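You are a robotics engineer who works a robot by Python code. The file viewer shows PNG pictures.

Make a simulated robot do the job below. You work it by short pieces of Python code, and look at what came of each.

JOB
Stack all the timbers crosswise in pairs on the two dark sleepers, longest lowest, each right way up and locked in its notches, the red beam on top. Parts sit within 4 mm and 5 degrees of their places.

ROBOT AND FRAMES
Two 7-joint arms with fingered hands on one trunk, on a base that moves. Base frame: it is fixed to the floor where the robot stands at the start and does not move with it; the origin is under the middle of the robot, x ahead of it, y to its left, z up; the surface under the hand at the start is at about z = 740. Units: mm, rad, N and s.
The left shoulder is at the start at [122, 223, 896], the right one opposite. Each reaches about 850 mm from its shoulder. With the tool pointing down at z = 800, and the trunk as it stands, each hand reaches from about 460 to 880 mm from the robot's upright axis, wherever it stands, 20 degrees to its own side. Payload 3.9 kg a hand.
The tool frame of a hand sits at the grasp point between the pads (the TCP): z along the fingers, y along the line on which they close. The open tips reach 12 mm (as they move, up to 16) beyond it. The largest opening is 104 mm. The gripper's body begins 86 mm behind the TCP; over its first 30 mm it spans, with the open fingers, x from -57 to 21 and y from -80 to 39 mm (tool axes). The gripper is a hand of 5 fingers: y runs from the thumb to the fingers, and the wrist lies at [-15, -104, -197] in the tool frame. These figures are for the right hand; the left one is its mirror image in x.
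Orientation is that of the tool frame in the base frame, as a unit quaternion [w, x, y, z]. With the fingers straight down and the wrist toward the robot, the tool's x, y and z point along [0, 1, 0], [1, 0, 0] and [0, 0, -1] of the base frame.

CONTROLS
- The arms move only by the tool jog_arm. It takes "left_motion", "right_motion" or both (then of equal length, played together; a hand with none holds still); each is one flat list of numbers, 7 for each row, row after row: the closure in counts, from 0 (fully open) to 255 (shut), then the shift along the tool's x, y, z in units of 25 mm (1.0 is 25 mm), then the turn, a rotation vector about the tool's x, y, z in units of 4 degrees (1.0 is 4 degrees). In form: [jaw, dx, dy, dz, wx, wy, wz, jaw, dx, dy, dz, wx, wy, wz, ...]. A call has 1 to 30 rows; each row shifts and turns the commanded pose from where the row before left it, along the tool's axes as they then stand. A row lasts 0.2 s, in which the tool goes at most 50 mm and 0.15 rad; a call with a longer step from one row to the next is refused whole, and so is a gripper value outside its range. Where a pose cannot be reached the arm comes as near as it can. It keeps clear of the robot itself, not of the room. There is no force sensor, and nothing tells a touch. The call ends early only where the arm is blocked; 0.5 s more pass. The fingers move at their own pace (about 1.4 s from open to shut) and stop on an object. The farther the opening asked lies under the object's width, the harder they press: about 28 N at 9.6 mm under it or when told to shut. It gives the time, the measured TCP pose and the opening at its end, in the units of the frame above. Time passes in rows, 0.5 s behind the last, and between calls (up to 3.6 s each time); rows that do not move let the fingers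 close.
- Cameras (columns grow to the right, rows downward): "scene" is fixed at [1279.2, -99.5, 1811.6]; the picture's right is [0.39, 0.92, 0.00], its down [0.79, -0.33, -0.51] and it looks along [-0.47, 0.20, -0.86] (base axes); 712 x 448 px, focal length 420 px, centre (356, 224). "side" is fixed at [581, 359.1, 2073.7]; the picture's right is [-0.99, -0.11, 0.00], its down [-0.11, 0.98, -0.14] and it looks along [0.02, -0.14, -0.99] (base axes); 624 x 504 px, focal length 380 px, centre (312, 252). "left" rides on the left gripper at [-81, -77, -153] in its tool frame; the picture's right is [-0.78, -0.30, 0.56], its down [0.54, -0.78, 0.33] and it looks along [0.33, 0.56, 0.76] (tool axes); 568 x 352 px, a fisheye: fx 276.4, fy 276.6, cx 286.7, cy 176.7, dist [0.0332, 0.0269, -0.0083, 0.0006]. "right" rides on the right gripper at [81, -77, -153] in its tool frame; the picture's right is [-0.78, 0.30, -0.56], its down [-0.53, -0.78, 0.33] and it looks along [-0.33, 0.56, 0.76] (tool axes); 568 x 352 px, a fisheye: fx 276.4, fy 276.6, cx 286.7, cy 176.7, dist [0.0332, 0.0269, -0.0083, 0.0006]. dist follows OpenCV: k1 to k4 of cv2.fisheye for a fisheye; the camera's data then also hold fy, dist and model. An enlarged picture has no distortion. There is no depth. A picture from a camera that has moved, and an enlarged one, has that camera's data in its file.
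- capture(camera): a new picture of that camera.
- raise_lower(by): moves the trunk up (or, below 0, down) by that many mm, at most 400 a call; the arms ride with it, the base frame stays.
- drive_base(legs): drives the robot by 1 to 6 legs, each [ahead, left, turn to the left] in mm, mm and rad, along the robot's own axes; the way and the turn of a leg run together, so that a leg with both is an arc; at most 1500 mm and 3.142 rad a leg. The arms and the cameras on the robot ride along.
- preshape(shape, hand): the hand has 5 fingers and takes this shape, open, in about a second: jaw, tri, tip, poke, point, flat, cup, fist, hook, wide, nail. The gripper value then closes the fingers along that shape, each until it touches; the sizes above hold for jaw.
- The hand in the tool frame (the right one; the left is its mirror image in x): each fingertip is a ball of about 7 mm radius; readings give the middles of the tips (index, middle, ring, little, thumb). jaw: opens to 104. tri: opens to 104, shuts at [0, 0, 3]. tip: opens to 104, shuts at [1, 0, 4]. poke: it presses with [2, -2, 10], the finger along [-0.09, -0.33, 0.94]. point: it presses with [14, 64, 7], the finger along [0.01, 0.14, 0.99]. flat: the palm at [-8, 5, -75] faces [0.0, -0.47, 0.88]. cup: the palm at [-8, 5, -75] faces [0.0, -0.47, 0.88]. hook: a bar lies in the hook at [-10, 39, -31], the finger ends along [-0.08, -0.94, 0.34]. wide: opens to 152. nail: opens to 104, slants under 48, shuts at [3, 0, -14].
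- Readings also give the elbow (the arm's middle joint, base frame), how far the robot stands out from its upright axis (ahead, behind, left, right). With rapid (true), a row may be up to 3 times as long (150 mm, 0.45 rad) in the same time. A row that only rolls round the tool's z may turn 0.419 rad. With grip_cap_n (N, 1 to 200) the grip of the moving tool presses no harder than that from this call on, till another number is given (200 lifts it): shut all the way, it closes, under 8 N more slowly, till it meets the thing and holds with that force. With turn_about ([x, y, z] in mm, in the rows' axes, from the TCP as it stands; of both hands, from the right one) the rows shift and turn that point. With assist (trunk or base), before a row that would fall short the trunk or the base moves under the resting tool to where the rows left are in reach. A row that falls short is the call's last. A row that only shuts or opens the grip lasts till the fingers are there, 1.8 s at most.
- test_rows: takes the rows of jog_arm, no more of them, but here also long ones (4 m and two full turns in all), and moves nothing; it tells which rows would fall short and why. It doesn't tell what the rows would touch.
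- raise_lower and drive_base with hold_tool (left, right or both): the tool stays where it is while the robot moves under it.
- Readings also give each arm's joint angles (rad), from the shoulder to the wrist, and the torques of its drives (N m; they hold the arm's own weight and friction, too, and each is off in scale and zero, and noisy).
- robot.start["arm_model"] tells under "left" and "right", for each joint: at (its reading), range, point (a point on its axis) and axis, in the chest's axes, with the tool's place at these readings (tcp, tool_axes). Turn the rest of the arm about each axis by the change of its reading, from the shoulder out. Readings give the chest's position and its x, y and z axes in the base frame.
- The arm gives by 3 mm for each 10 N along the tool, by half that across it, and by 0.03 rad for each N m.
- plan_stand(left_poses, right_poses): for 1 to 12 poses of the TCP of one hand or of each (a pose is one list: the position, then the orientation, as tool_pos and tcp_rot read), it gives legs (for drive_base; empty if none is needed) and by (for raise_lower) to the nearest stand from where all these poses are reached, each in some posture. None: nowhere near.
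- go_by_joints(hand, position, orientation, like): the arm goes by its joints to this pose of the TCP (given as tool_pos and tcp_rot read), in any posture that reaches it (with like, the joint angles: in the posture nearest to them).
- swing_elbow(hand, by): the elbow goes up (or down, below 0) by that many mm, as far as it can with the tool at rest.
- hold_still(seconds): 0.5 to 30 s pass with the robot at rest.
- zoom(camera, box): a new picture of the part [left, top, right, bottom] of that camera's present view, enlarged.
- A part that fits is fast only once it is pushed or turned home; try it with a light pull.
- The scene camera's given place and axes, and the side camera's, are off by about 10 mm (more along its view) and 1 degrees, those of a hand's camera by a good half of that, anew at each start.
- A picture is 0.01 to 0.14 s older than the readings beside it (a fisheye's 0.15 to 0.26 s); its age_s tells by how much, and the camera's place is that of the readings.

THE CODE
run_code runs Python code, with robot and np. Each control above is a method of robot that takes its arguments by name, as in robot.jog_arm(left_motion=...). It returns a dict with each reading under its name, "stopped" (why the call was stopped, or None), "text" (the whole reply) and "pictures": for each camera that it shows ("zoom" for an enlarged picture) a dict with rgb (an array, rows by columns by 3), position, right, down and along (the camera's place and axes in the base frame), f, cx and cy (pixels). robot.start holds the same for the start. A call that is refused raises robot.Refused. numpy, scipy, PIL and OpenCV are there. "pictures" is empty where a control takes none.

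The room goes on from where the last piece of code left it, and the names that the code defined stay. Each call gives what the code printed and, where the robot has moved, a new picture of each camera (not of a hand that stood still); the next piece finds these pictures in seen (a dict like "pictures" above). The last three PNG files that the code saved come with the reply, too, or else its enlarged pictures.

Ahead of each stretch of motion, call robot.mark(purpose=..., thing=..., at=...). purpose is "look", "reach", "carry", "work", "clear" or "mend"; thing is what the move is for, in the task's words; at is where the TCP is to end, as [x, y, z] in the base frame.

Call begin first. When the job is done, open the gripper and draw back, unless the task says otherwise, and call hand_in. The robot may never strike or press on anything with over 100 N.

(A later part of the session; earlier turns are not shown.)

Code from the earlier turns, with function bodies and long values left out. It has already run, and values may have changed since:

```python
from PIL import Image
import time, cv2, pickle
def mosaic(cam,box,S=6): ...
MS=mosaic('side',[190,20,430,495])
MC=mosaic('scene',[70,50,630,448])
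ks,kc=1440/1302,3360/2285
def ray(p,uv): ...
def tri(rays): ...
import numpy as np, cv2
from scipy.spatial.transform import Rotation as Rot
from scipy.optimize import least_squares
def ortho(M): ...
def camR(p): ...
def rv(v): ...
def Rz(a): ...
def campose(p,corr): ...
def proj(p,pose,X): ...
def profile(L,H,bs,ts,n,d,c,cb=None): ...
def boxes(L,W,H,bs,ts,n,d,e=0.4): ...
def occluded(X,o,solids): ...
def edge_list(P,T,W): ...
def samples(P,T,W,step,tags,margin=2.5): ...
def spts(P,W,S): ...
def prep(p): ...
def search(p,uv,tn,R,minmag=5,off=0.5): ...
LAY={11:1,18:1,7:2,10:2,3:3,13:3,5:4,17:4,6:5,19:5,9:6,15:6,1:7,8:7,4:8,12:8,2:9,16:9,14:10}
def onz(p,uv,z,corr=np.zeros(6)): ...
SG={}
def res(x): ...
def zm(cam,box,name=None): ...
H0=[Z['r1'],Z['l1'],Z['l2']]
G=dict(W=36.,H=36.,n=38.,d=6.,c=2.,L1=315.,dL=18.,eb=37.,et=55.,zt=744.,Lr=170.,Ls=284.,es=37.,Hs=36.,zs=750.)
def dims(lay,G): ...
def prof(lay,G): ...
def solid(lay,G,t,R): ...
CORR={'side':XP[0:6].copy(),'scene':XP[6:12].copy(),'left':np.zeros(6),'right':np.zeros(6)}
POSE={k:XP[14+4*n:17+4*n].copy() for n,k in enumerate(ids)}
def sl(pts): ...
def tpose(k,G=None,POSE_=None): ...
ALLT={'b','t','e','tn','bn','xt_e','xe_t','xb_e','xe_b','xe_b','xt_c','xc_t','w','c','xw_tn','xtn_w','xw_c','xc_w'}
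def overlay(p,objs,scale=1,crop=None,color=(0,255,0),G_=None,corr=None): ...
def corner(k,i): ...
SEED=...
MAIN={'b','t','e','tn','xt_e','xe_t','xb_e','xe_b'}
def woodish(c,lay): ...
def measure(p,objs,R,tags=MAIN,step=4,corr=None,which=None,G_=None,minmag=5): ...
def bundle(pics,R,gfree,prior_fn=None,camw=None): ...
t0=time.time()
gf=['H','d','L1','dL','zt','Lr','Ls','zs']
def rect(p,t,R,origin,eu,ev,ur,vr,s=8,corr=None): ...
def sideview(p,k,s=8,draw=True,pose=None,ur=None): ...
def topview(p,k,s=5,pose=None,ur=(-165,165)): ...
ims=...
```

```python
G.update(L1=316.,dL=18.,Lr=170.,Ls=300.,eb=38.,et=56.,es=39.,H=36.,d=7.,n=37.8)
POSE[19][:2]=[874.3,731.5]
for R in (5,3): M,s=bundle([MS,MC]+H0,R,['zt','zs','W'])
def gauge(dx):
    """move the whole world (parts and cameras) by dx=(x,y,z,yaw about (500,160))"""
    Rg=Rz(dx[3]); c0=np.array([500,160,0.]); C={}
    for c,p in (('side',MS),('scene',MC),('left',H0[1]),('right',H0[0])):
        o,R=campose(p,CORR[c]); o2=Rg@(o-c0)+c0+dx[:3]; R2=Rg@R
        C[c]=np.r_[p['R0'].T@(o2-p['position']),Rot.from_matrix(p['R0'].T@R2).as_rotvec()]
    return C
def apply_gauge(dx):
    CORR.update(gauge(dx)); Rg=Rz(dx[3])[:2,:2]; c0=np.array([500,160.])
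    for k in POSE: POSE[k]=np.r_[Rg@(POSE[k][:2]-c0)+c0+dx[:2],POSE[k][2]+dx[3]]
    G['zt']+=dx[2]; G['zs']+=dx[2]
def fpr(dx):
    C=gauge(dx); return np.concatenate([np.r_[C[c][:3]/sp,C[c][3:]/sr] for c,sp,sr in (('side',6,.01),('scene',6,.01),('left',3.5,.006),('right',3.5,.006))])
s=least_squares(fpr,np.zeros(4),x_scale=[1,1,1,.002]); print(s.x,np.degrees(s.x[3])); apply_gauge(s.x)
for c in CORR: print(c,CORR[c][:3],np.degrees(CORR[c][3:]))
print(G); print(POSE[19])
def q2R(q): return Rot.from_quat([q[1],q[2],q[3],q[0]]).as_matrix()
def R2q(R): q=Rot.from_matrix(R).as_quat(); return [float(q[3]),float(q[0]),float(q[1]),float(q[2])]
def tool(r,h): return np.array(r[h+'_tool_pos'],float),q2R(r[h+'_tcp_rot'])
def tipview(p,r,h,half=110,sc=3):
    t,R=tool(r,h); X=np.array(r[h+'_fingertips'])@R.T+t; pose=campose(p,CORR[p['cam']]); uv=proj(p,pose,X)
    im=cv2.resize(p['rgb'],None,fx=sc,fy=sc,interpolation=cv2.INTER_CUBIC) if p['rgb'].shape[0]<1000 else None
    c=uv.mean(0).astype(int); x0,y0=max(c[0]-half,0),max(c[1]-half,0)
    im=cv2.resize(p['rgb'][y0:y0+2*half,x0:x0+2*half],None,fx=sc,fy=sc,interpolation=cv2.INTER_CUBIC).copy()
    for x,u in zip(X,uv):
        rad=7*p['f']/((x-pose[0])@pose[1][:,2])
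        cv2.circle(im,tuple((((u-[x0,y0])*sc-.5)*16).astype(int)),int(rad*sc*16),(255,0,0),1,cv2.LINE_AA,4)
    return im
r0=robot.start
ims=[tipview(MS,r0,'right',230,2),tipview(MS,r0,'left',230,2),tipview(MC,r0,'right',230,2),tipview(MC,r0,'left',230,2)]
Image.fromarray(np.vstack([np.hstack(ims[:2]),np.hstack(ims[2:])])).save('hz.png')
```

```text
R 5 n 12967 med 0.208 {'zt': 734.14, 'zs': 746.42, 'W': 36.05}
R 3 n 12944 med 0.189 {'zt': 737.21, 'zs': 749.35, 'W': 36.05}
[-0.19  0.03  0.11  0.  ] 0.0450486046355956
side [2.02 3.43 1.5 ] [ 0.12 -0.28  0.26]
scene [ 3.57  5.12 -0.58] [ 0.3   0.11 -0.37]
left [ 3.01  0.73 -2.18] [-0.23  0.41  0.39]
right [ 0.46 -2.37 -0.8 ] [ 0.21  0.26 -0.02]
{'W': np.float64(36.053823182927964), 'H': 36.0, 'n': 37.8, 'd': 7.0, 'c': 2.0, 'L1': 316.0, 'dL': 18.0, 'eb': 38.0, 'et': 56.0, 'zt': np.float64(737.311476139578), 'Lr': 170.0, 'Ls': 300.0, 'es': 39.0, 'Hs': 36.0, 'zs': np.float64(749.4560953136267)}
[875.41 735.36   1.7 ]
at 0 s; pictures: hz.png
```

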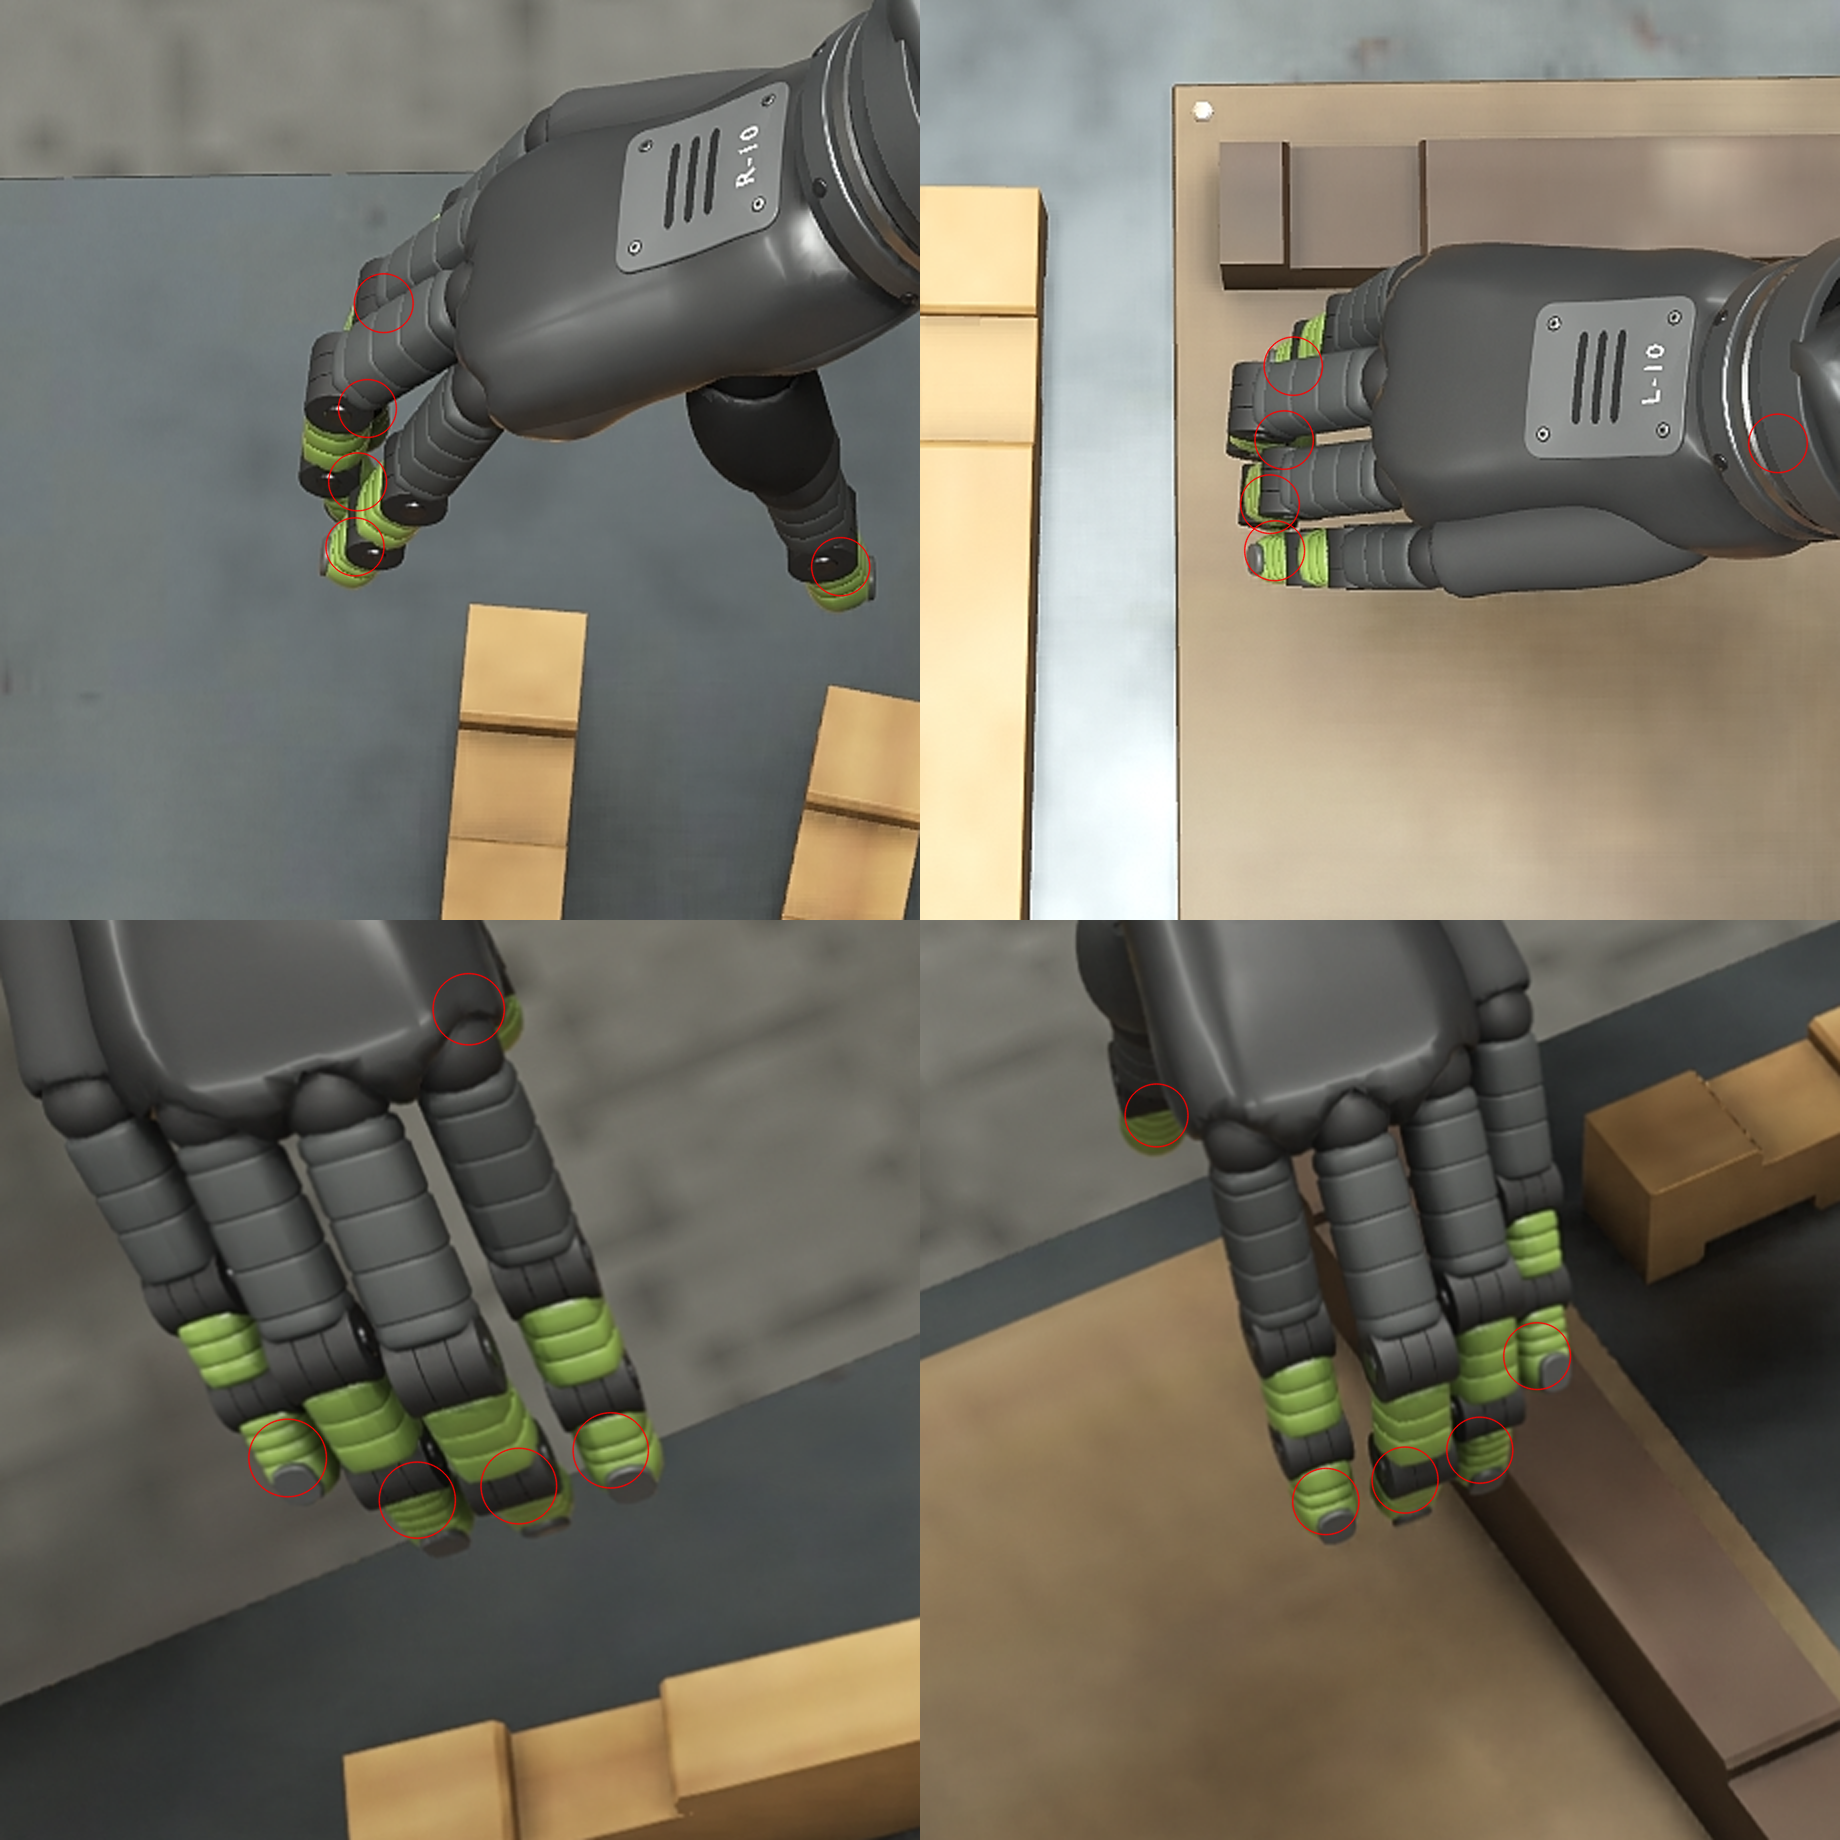

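```python
G['W']=36.0
apply_gauge(np.array([-1.0,0,740-G['zt'],0])); G['zs']=752.
# stack frame
SC=(POSE['S0'][:2]+POSE['S1'][:2])/2; SA=(POSE['S0'][2]+POSE['S1'][2])/2
print(SC,np.degrees(SA))
def slot(lay,side):
    """bottom-centre pose of the timber in layer lay, side = -1/+1"""
    z=G['zs']+22*lay; off=0 if lay==10 else side*(120-9*lay)
    if lay%2: c=SC+Rz(SA)[:2,0]*off; a=SA+np.pi/2
    else: c=SC+Rz(SA)[:2,1]*off; a=SA
    return np.r_[c,z],a
for l in range(1,11): print(l,slot(l,-1)[0],slot(l,1)[0])
def Rdown(psi,pitch=0,roll=0):
    """tool down; psi = heading of the tool's y (thumb to fingers)"""
    return Rz(psi)@np.array([[0,1,0],[1,0,0],[0,0,-1.]])@rv([pitch,0,0])@rv([0,roll,0])
def pl(t,R): return [float(v) for v in t]+R2q(R)
for h,t,psi in (('left',[800,352,762],8),('left',[763,697,762],10),('left',[*slot(1,1)[0][:2],796],7),('left',[*slot(1,-1)[0][:2],796],7),('right',[988,-234,762],10)):
    r=robot.plan_stand(**{h+'_poses':[pl(t,Rdown(np.radians(psi)))]}); print(h,t,r['text'])
print(r)
for nm,uv in (('FL',(108,233)),('FR',(1098,218)),('BL',(41,2515)),('BR',(1201,2505))): print(nm,onz(MS,np.array(uv)*ks,740,CORR['side']))
for k in POSE: print(k,LAY[k],POSE[k][:2],np.degrees(POSE[k][2]).round(2))
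```

```text
[489.68 166.76] 7.013731132986606
1 [379.51 153.2  774.  ] [599.85 180.31 774.  ]
2 [502.13  65.52 796.  ] [477.22 267.99 796.  ]
3 [397.37 155.4  818.  ] [581.98 178.11 818.  ]
4 [499.94  83.38 840.  ] [479.42 250.13 840.  ]
5 [415.24 157.6  862.  ] [564.12 175.91 862.  ]
6 [497.74 101.25 884.  ] [481.62 232.26 884.  ]
7 [433.1 159.8 906. ] [546.25 173.72 906.  ]
8 [495.54 119.11 928.  ] [483.82 214.4  928.  ]
9 [450.97 161.99 950.  ] [528.39 171.52 950.  ]
10 [489.68 166.76 972.  ] [489.68 166.76 972.  ]
left [800, 352, 762] legs: [[75.0, 75.0, 0.0]]
by: 0.0
left [763, 697, 762] legs: [[75.0, 300.0, 0.0]]
by: 0.0
left [np.float64(599.8476649650402), np.float64(180.3092993270377), 796] legs: []
by: 0.0
left [np.float64(379.5089094517734), np.float64(153.2014993634687), 796] legs: [[-75.0, 0.0, 0.0]]
by: 0.0
right [988, -234, 762] legs: [[225.0, -75.0, 0.0], [0.0, 0.0, 0.524]]
by: 100.0
{'stopped': None, 'text': 'legs: [[225.0, -75.0, 0.0], [0.0, 0.0, 0.524]]\nby: 100.0', 'legs': [[225.0, -75.0, 0.0], [0.0, 0.0, 0.524]], 'by': 100.0, 'pictures': {}}
FL [1075.64 -514.46  740.  ]
FR [ 382.84 -600.33  740.  ]
BL [893.12 969.05 740.  ]
BR [201.57 884.97 740.  ]
1 7 [ 853.67 -373.87] 7.66
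2 9 [ 819.66 -280.95] 4.19
3 3 [ 792.22 -210.29] 12.69
4 8 [ 988.37 -232.75] 100.01
5 4 [ 573.43 -273.51] 91.09
6 5 [ 475.66 -266.27] 84.81
7 2 [622.12 -44.56] 4.91
8 7 [873.96  -1.46] 100.21
9 6 [941.51 109.97] 100.16
10 2 [710.46 214.41] 95.46
11 1 [800.96 354.96] 97.86
12 8 [876.66 461.78] 97.02
13 3 [543.44 440.85] 7.1
14 10 [526.71 549.7 ] 7.28
15 6 [334.92 455.43] 97.84
16 9 [568.08 640.88] 3.96
17 4 [487.15 706.35] 11.74
18 1 [763.12 699.18] 99.59
19 5 [874.41 735.36] 97.15
S0 0 [504.37  47.68] 7.02
S1 0 [474.99 285.83] 7.01
at 0 s; pictures: scene, side
```

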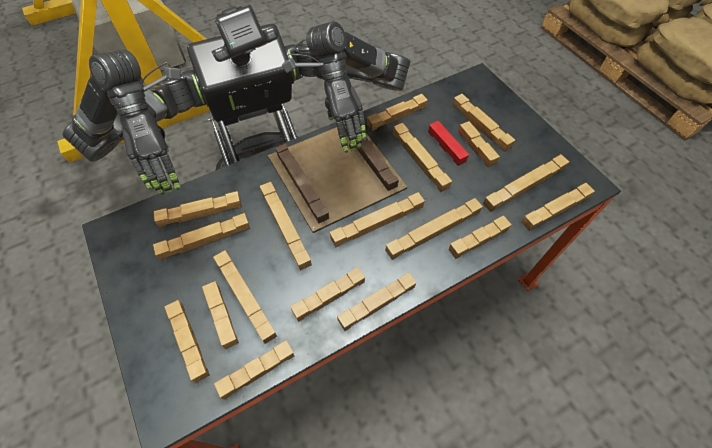

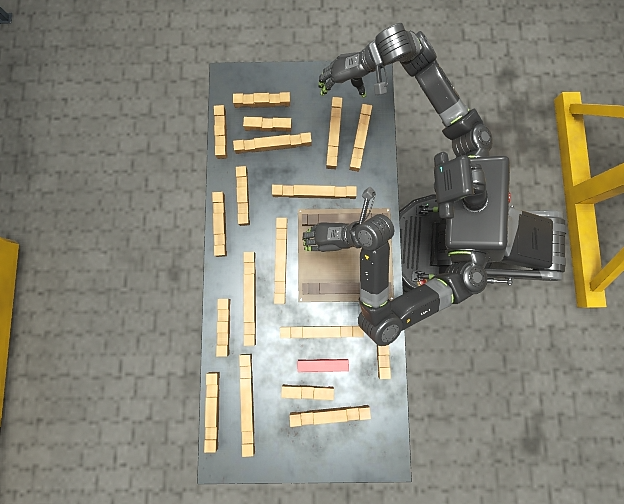

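```python
MR=mosaic('side',[380,60,624,330],4); Image.fromarray(MR['rgb']).save('a.png')
MR2=mosaic('scene',[0,0,380,230],4); Image.fromarray(MR2['rgb']).save('b.png')
```

```text
at 0 s; pictures: a.png, b.png
```

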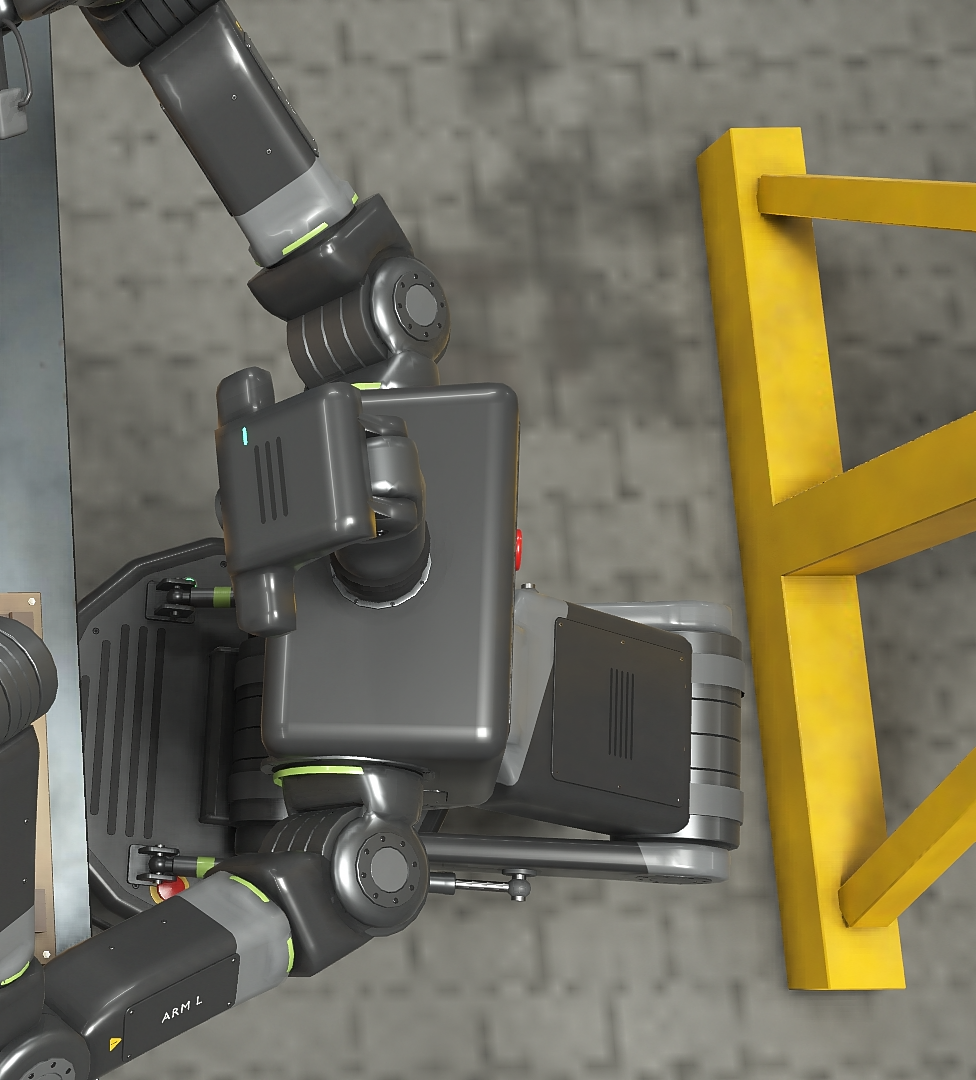

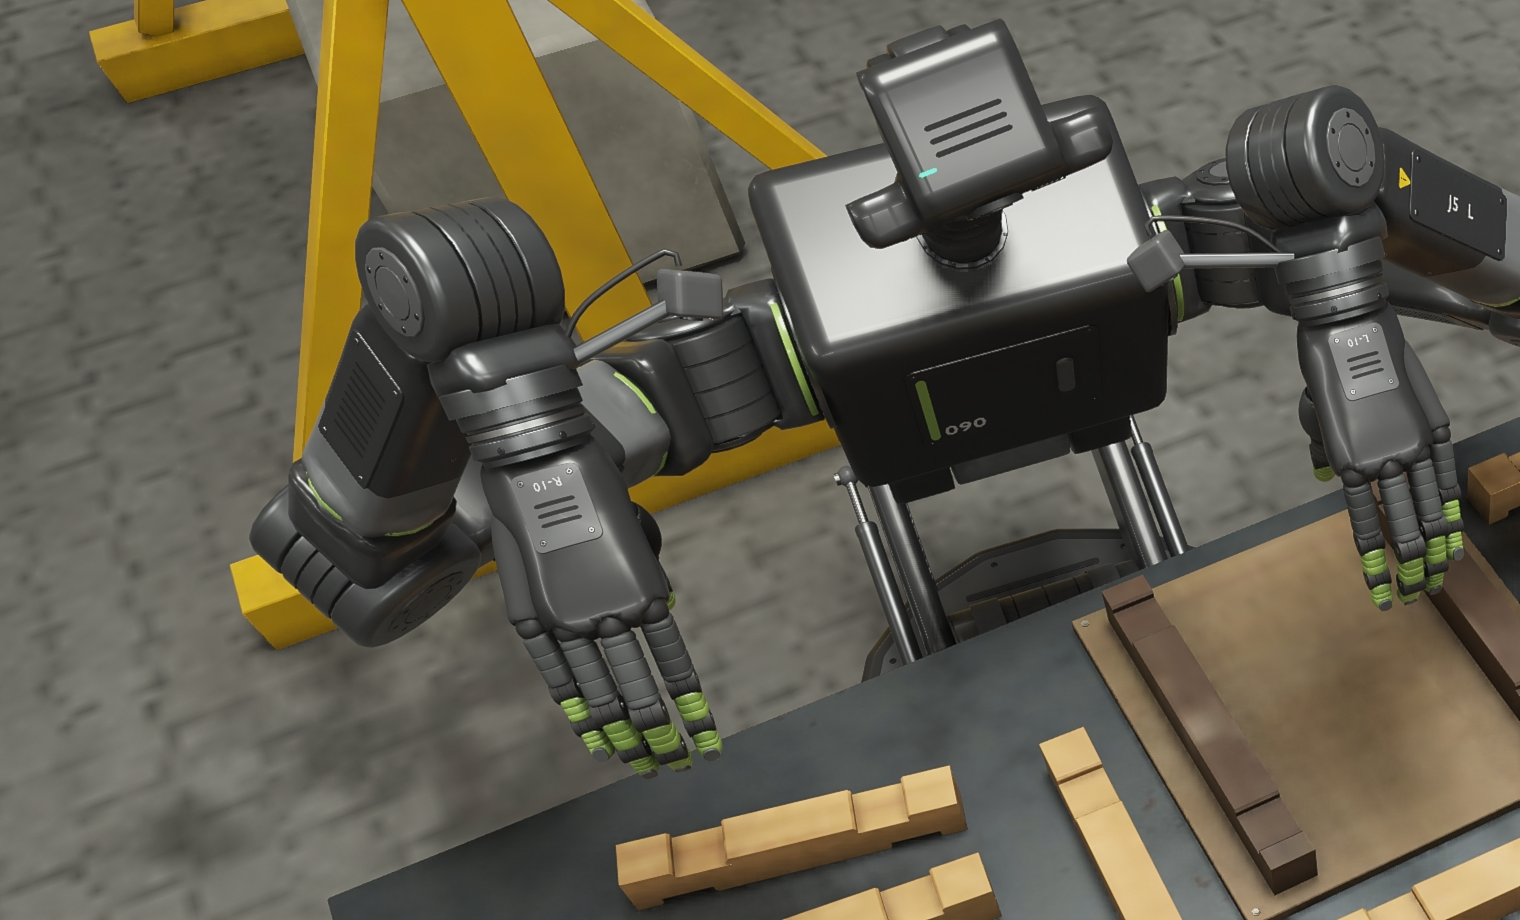

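```python
for uv in ((697,160),(790,985)): print('gantry foot',onz(MR,uv,0,CORR['side']))
for uv in ((731,128),(828,988),(778,505),(783,575)): print('gantry top',onz(MR,uv,150,CORR['side']))
AM=robot.start['arm_model']
class Arm:
    def __init__(s,h):
        m=AM[h]; s.h=h; s.q0=np.array(m['at']); s.lim=np.array(m['range']); s.P=np.array(m['point']); s.A=np.array(m['axis']); s.A/=np.linalg.norm(s.A,axis=1)[:,None]
        s.t=np.array(m['tcp']); s.R=ortho(np.array(m['tool_axes']).T)
        s.K=[np.array([[0,-a[2],a[1]],[a[2],0,-a[0]],[-a[1],a[0],0]]) for a in s.A]; s.K2=[k@k for k in s.K]
    def fk(s,q):
        R=np.eye(3); t=np.zeros(3); Ps=np.zeros((7,3)); As=np.zeros((7,3)); d=q-s.q0
        for i in range(7):
            Ps[i]=R@s.P[i]+t; As[i]=R@s.A[i]
            R=R@(np.eye(3)+np.sin(d[i])*s.K[i]+(1-np.cos(d[i]))*s.K2[i]); t=Ps[i]-R@s.P[i]
        return R@s.t+t,R@s.R,Ps,As
ARM={h:Arm(h) for h in ('left','right')}
def chest(r): return np.array(r['chest position'],float),ortho(np.array(r['chest axes']).T)
for h in ARM:
    c,Rc=chest(r0); t,R,Ps,As=ARM[h].fk(np.array(r0[h+'_joint angles'])); print(h,Rc@t+c,r0[h+'_tool_pos']); print((Ps@Rc.T+c)); print('in tool',(Ps[4:]-t)@R, As[4:]@R)
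    t,R,Ps,As=ARM[h].fk(np.zeros(7)); print('zero',t,Ps,As,R)
def rows_to(t0,R0,t1,R1,jaw,n=1):
    d=R0.T@(t1-t0); w=Rot.from_matrix(R0.T@R1).as_rotvec()
    return [jaw,*(d/25),*(np.degrees(w)/4)]
t,R=tool(r0,'left')
print(robot.test_rows(left_motion=rows_to(t,R,np.array([700,300,800.]),Rdown(0.12),0)))
print(robot.test_rows(left_motion=rows_to(t,R,np.array([380,153,800.]),Rdown(0.12),0)))
print(robot.test_rows(left_motion=rows_to(t,R,np.array([477,268,820.]),Rdown(0.12-np.pi/2),0)))
```

```text
gantry foot [-682.49 -981.99    0.  ]
gantry foot [-829.5   199.35    0.  ]
gantry top [-636.14 -936.47  150.  ]
gantry top [-774.7   209.62  150.  ]
gantry top [-705.55 -410.84  150.  ]
gantry top [-713.09 -316.98  150.  ]
left [557.64 157.86 999.78] [561.5, 158.2, 998.3]
[[ 121.77  153.41  895.47]
 [ 121.73  222.91  895.41]
 [ 200.67  276.14  920.23]
 [ 389.46  386.59  991.79]
 [ 420.9   324.38 1061.88]
 [ 452.76  172.51 1196.83]
 [ 485.91  172.58 1152.92]]
in tool [[ 166.58 -136.66  -62.12]
 [  14.95 -104.44 -197.27]
 [  14.95  -71.39 -153.28]] [[ 0.74 -0.16  0.66]
 [-0.58 -0.65  0.49]
 [-0.   -0.6  -0.8 ]]
zero [   4.29  208.04 -851.01] [[  36.4   153.9    -0.4 ]
 [  36.37  223.4    -0.37]
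 [  36.75  223.33  -98.76]
 [  57.61  223.23 -327.95]
 [  37.98  223.24 -424.83]
 [  38.74  223.14 -630.48]
 [  38.91  223.06 -685.51]] [[-0. -1.  0.]
 [ 1. -0.  0.]
 [-0.  0.  1.]
 [-0. -1.  0.]
 [-0.  0.  1.]
 [-0. -1.  0.]
 [-0.  0.  1.]] [[ 0.   0.8 -0.6]
 [ 1.  -0.  -0. ]
 [-0.  -0.6 -0.8]]
right [ 557.9  -258.83 1053.63] [562.5, -259.8, 1052.3]
[[ 121.81 -153.69  895.43]
 [ 121.81 -223.19  895.41]
 [ 187.99 -288.93  926.29]
 [ 347.58 -430.22 1013.34]
 [ 390.2  -389.85 1092.83]
 [ 452.99 -274.   1250.63]
 [ 486.19 -273.95 1206.81]]
in tool [[-130.75 -167.82  -39.56]
 [ -15.09 -104.44 -197.26]
 [ -15.07  -71.35 -153.36]] [[ 0.56  0.31 -0.77]
 [ 0.78 -0.5   0.37]
 [ 0.    0.6   0.8 ]]
zero [   4.37 -208.02 -850.78] [[  36.4  -153.2    -0.3 ]
 [  36.36 -222.7    -0.26]
 [  36.75 -222.73  -98.51]
 [  57.63 -222.9  -327.8 ]
 [  38.04 -222.91 -424.66]
 [  38.84 -222.98 -630.24]
 [  39.03 -223.02 -685.22]] [[-0. -1.  0.]
 [-1.  0. -0.]
 [ 0. -0. -1.]
 [-0. -1.  0.]
 [ 0. -0. -1.]
 [-0. -1.  0.]
 [ 0. -0. -1.]] [[ 0.   0.8 -0.6]
 [ 1.  -0.  -0. ]
 [-0.  -0.6 -0.8]]
{'stopped': None, 'text': 'every row is in reach\nleft fingertips at the last pose, as now bent (base frame): [[758.0, 301.0, 797.0], [757.0, 318.0, 796.0], [756.0, 335.0, 800.0], [751.0, 349.0, 819.0], [641.0, 293.0, 799.0]]', 'every row is in reach': '', 'left fingertips at the last pose, as now bent (base frame)': [[758.0, 301.0, 797.0], [757.0, 318.0, 796.0], [756.0, 335.0, 800.0], [751.0, 349.0, 819.0], [641.0, 293.0, 799.0]], 'pictures': {}}
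{'stopped': None, 'text': 'left hand would fall short: row 1 (row 1: joint 4 at its end (1 is at the shoulder); short by 43.0 mm and 0.017 rad; the last pose is in reach with the trunk moved by 150.0 mm; with assist the robot looks for a place from which the rows are in reach)\nleft fingertips at the last pose, as now bent (base frame): [[438.0, 154.0, 798.0], [437.0, 171.0, 797.0], [436.0, 188.0, 801.0], [431.0, 202.0, 820.0], [321.0, 146.0, 799.0]]', 'left hand would fall short': 'row 1 (row 1: joint 4 at its end (1 is at the shoulder); short by 43.0 mm and 0.017 rad; the last pose is in reach with the trunk moved by 150.0 mm; with assist the robot looks for a place from which the rows are in reach)', 'left fingertips at the last pose, as now bent (base frame)': [[438.0, 154.0, 798.0], [437.0, 171.0, 797.0], [436.0, 188.0, 801.0], [431.0, 202.0, 820.0], [321.0, 146.0, 799.0]], 'pictures': {}}
{'stopped': None, 'text': 'every row is in reach\nleft fingertips at the last pose, as now bent (base frame): [[477.0, 210.0, 818.0], [494.0, 211.0, 817.0], [511.0, 212.0, 821.0], [526.0, 216.0, 840.0], [469.0, 326.0, 819.0]]', 'every row is in reach': '', 'left fingertips at the last pose, as now bent (base frame)': [[477.0, 210.0, 818.0], [494.0, 211.0, 817.0], [511.0, 212.0, 821.0], [526.0, 216.0, 840.0], [469.0, 326.0, 819.0]], 'pictures': {}}
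at 0 s; pictures: scene, side
```

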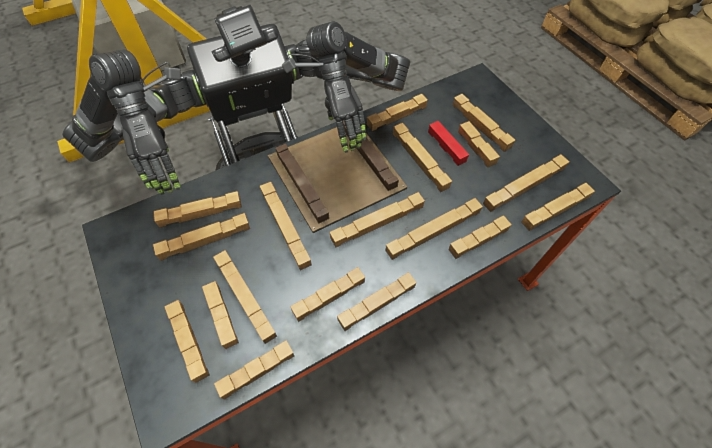

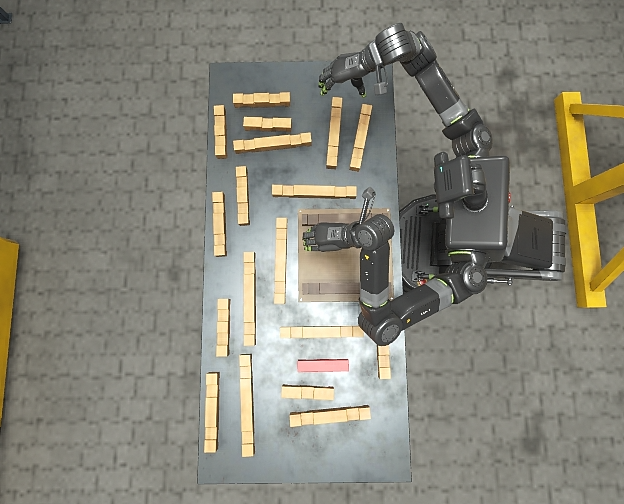

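```python
import re
WR={'left':np.array([15,-104.4,-197.3]),'right':np.array([-15,-104.4,-197.3])}
tL,RL=tool(r0,'left'); S0=np.array([121.8,223,895.4])
def probe(el,dist):
    d=np.array([np.cos(el),0,np.sin(el)]); Wc=S0+d*dist
    R=Rdown(0,el+np.radians(53)-0.3); t=Wc-R@WR['left']
    return robot.test_rows(left_motion=rows_to(tL,RL,t,R,0))['text'].split('\n')[0]
t0=time.time()
for el in (0,30,70):
    for dist in (620,640,660,700,740,780,820,860,900,940):
        tx=probe(np.radians(el),dist); print(el,dist,tx[38:210])
        if 'trunk moved' not in tx and dist>650: break
print(time.time()-t0)
```

```text
0 620 
0 640  1: the arm is stretched; short by 9.0 mm and 0.017 rad; the last pose is in reach with the trunk moved by -50.0 mm; with assist the robot looks for a place from which the 
0 660  1: the arm is stretched; short by 33.0 mm and 0.052 rad; the last pose is in reach with the trunk moved by -50.0 mm; with assist the robot looks for a place from which the
0 700  1: the arm is stretched; short by 77.0 mm and 0.122 rad; no clear posture reaches the last pose from here; it does with the base 200.0 mm ahead and 0.0 to the left; it doe
30 620  1: joint 3, 6 at its end (1 is at the shoulder); short by 18.0 mm and 0.279 rad; no clear posture reaches the last pose from here; it does with the base 100.0 mm ahead and
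30 640  1: joint 3, 6 at its end (1 is at the shoulder); short by 20.0 mm and 0.332 rad; no clear posture reaches the last pose from here; it does with the base 100.0 mm ahead and
30 660  1: joint 3, 6 at its end (1 is at the shoulder); short by 24.0 mm and 0.367 rad; no clear posture reaches the last pose from here; it does with the base 100.0 mm ahead and
30 700  1: joint 3, 6 at its end (1 is at the shoulder); short by 38.0 mm and 0.454 rad; no clear posture reaches the last pose from here; it does with the base 200.0 mm ahead and
30 740  1: joint 6 at its end (1 is at the shoulder); short by 58.0 mm and 0.559 rad; no clear posture reaches the last pose from here; it does with the base 200.0 mm ahead and 0.
30 780  1: joint 6 at its end (1 is at the shoulder); short by 82.0 mm and 0.611 rad; no clear posture reaches the last pose from here; it does with the base 200.0 mm ahead and 0.
30 820  1: joint 6 at its end (1 is at the shoulder); short by 110.0 mm and 0.646 rad; no clear posture reaches the last pose from here; it does with the base 300.0 mm ahead and 0
30 860  1: joint 6 at its end (1 is at the shoulder); short by 140.0 mm and 0.698 rad; no clear posture reaches the last pose from here; it does with the base 300.0 mm ahead and 0
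30 900  1: joint 6 at its end (1 is at the shoulder); short by 173.0 mm and 0.733 rad; no clear posture reaches the last pose from here; it does with the base 450.0 mm ahead and 0
30 940  1: joint 6 at its end (1 is at the shoulder); short by 206.0 mm and 0.768 rad; no clear posture reaches the last pose from here; it does with the base 450.0 mm ahead and 0
70 620  1: joint 1, 6 at its end (1 is at the shoulder); short by 485.0 mm and 1.431 rad; another posture of the arm reaches the last pose; with assist the robot looks for a place
70 640  1: joint 1, 6 at its end (1 is at the shoulder); short by 494.0 mm and 1.431 rad; the last pose is in reach with the trunk moved by 100.0 mm; with assist the robot looks f
70 660  1: joint 1, 6 at its end (1 is at the shoulder); short by 503.0 mm and 1.449 rad; the last pose is in reach with the trunk moved by 100.0 mm; with assist the robot looks f
70 700  1: joint 1, 6 at its end (1 is at the shoulder); short by 522.0 mm and 1.466 rad; the last pose is in reach with the trunk moved by 150.0 mm; with assist the robot looks f
70 740  1: joint 1, 6 at its end (1 is at the shoulder); short by 543.0 mm and 1.466 rad; the last pose is in reach with the trunk moved by 300.0 mm; with assist the robot looks f
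70 780  1: joint 1, 6 at its end (1 is at the shoulder); short by 565.0 mm and 1.484 rad; no clear posture reaches the last pose from here; it does with the base 100.0 mm ahead an
70 820  1: joint 1, 6 at its end (1 is at the shoulder); short by 589.0 mm and 1.501 rad; no clear posture reaches the last pose from here; it does with the base 100.0 mm ahead an
70 860  1: joint 1, 6 at its end (1 is at the shoulder); short by 613.0 mm and 1.501 rad; no clear posture reaches the last pose from here; it does with the base 100.0 mm ahead an
70 900  1: joint 1, 6 at its end (1 is at the shoulder); short by 638.0 mm and 1.518 rad; no clear posture reaches the last pose from here; it does with the base 200.0 mm ahead an
70 940  1: joint 1, 6 at its end (1 is at the shoulder); short by 664.0 mm and 1.518 rad; no clear posture reaches the last pose from here; it does with the base 300.0 mm ahead an
8.70334005355835
at 0 s; pictures: scene, side
```

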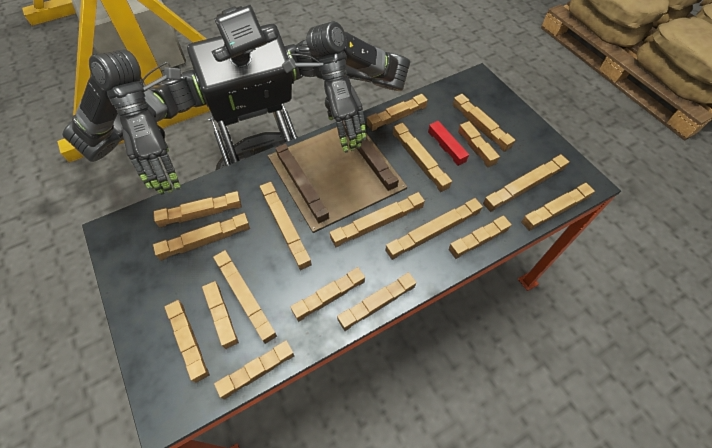

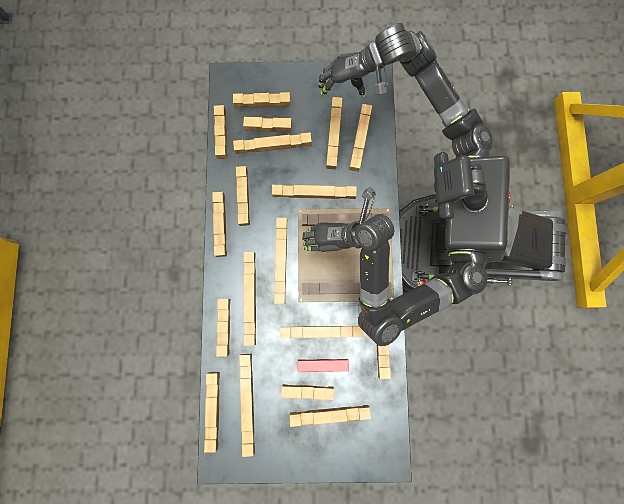

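```python
def probe2(el,dist):
    d=np.array([np.cos(el),0,np.sin(el)]); Wc=S0+d*dist
    R=Rdown(0,el+np.radians(53)-0.4); t=Wc-R@WR['left']
    rw=np.array(rows_to(tL,RL,t,R,0))
    tx=robot.test_rows(left_motion=[float(a) for a in rw])['text'].split('\n')[0]
    m=re.search(r'trunk moved by (-?[\d.]+)',tx)
    if m: return float(m.group(1))
    if 'every row' in tx or 'another posture' in tx: return 0.
    return None
t0=time.time(); BD=[]
for el in (-10,5,60,70,80,95):
    e=np.radians(el); ds=np.arange(610,1000,30.); vs=[]
    for d in ds:
        vs.append(probe2(e,d))
        if vs[-1] is None and len(vs)>1 and vs[-2] is None: break
    print(el,vs)
    for i in range(len(vs)-1):
        if vs[i] is not None and vs[i]!=vs[i+1]:
            a,b=ds[i],ds[i+1]
            for _ in range(4):
                m=(a+b)/2
                if probe2(e,m)==vs[i]: a=m
                else: b=m
            BD.append((vs[i],el,(a+b)/2))
print(time.time()-t0)
for b in sorted(set(x[0] for x in BD)):
    P=np.array([[S0[0]+d*np.cos(np.radians(e)),S0[2]+d*np.sin(np.radians(e))] for v,e,d in BD if v==b])
    s=least_squares(lambda x: np.r_[np.linalg.norm(P-x,axis=1)-631,(x[1]-895-b)/20],[100,895+b]); print(b,len(P),s.x,s.fun)
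```

```text
-10 [0.0, -50.0, -50.0, None, None]
5 [0.0, -50.0, None, None]
60 [150.0, 300.0, 150.0, 150.0, 150.0, 150.0, 150.0, 150.0, 300.0, 300.0, 300.0, 300.0, 300.0]
70 [50.0, 100.0, 150.0, 150.0, 150.0, 150.0, 300.0, 300.0, 300.0, 300.0, 300.0, 300.0, 300.0]
80 [50.0, 50.0, 100.0, 150.0, 150.0, 200.0, 250.0, 250.0, 300.0, 300.0, 300.0, 300.0, None]
95 [50.0, 100.0, 100.0, 100.0, 150.0, 150.0, 200.0, 200.0, 250.0, 300.0, 300.0, 300.0, 300.0]
48.8868145942688
-50.0 2 [155.1  827.13] [ 0.16 -0.16 -0.89]
0.0 2 [125.53 901.89] [-0.07  0.07  0.34]
50.0 3 [151.47 896.89] [-4.76  7.72 -3.26 -2.41]
100.0 3 [ 22.99 982.01] [-4.93  8.01 -3.34 -0.65]
150.0 5 [  80.99 1038.95] [-103.61  103.26   20.53  -17.75   -4.74   -0.3 ]
200.0 2 [  19.65 1088.55] [ 0.   -0.02 -0.32]
250.0 2 [  12.77 1139.11] [ 0.   -0.02 -0.29]
300.0 2 [-182.62 1397.34] [-0.62  0.84 10.12]
at 0 s; pictures: scene, side
```

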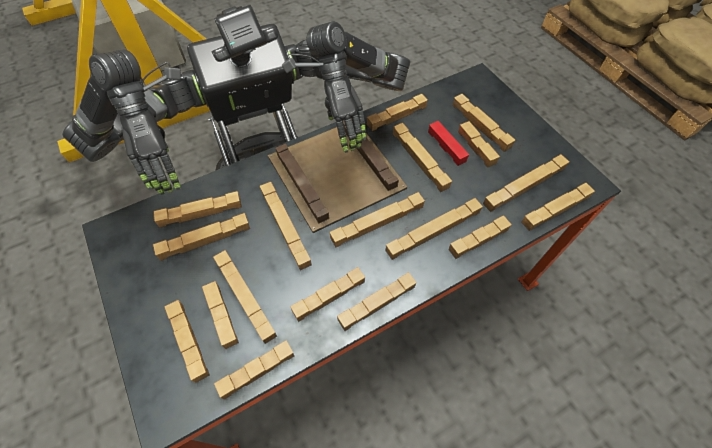

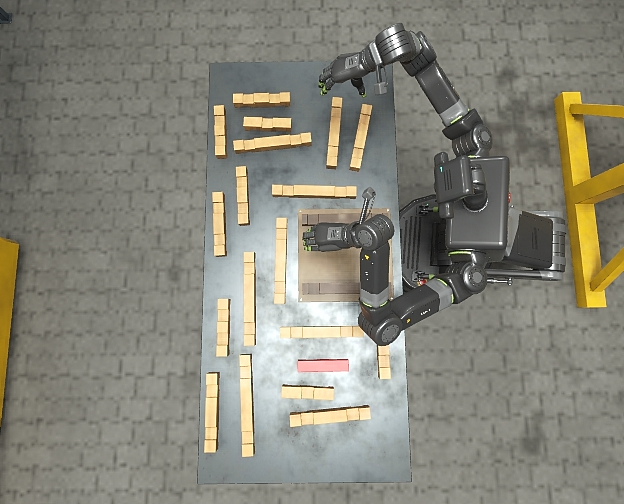

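```python
def rayc(p,uv):
    o,R=campose(p,CORR[p['cam']]); d=R@np.array([(uv[0]-p['cx'])/p['f'],(uv[1]-p['cy'])/p['f'],1]); return o,d/np.linalg.norm(d)
def ony(p,uv,y):
    o,d=rayc(p,uv); return o+d*(y-o[1])/d[1]
c0,Rc0=chest(r0)
for nm,uv,y in (('front bottom R',(862,486),-140),('front bottom L',(1165,405),140),('front top R',(822,358),-140),('front top L',(1165,270),140),('rear top R',(755,182),-140),('hip R',(900,502),-125),('hip mid R',(957,484),-68),('hip mid L',(1070,455),68)):
    X=ony(MR2,uv,y); print(nm,X,(X-c0)@Rc0)
for nm,uv,y in (('front top L',(268,745),140),('rear top L',(503,745),140),('rear top R',(515,390),-140),('rear bottom L',(492,800),140)):
    X=ony(MR,uv,y); print('side',nm,X,(X-c0)@Rc0)
X,e=tri([rayc(MR,(519,886)),rayc(MR2,(1134,420))]); print(X,e)
for nm,uv,z in (('spring foot',(160,862),200),('base front',(85,640),200),('base corner',(150,555),200)): print(nm,onz(MR,uv,z,CORR['side']))
for k,h in ((19,'left'),(12,'left'),(9,'left'),(9,'right'),(4,'right'),(8,'right'),(18,'left'),(11,'left')):
    q=POSE[k]; r=robot.plan_stand(**{h+'_poses':[pl([q[0],q[1],762],Rdown(q[2]-np.pi/2))]}); print(k,h,r['text'].replace('\n',' '))
for x in (900,950,1000,1050,1100):
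    r=robot.plan_stand(left_poses=[pl([x,240,762],Rdown(SA))],right_poses=[pl([x+50,-170,762],Rdown(SA))]); print(x,r['text'].replace('\n',' '))
```

```text
front bottom R [ 156.87 -140.    774.15] [ 117.24 -139.56  -97.29]
front bottom L [ 91.85 140.   710.46] [  83.34  140.42 -181.84]
front top R [ -66.17 -140.    729.73] [ -69.15 -139.57 -227.58]
front top L [180.95 140.   926.31] [ 78.2  140.51  51.62]
rear top R [ -75.86 -140.    909.11] [-150.11 -139.5   -67.2 ]
hip R [-495.46 -125.    128.36] [-220.62 -124.82 -950.77]
hip mid R [273.61 -68.   858.05] [190.44 -67.52  26.42]
hip mid L [-110.96   68.    491.05] [ -14.23   68.32 -464.22]
side front top L [205.6  140.   958.14] [ 87.98 140.52  90.68]
side rear top L [  75.88  140.   1046.28] [-66.22 140.56 119.26]
side rear top R [  51.22 -140.    993.27] [ -67.55 -139.46   60.92]
side rear bottom L [-22.8  140.   829.23] [ -69.37  140.47 -119.14]
[-268.29  161.73  375.99] [np.float64(10.67092208009967), np.float64(10.670922080099647)]
spring foot [ 76.19 149.64 200.  ]
base front [ 189.41 -119.4   200.  ]
base corner [ 116.01 -238.47  200.  ]
19 left legs: [[300.0, 375.0, 0.0]] by: 200.0
12 left legs: [[225.0, 150.0, 0.0]] by: 100.0
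9 left legs: [[225.0, -75.0, 0.0], [0.0, 0.0, -0.262]] by: 100.0
9 right legs: [[225.0, 150.0, 0.0], [0.0, 0.0, 0.262]] by: 100.0
4 right legs: [[225.0, -75.0, 0.0], [0.0, 0.0, 0.524]] by: 100.0
8 right legs: [[150.0, 0.0, 0.0], [0.0, 0.0, 0.262]] by: 0.0
18 left legs: [[75.0, 300.0, 0.0]] by: 0.0
11 left legs: [[75.0, 75.0, 0.0]] by: 0.0
900 legs: [[225.0, 0.0, 0.0]] by: 100.0
950 legs: [[1200.0, 0.0, 0.0]] by: 0.0
1000 legs: [[1200.0, 0.0, 0.0]] by: 0.0
1050 legs: [[1200.0, 0.0, 0.0]] by: 0.0
1100 legs: [[1200.0, 75.0, 0.0]] by: 0.0
at 0 s; pictures: scene, side
```

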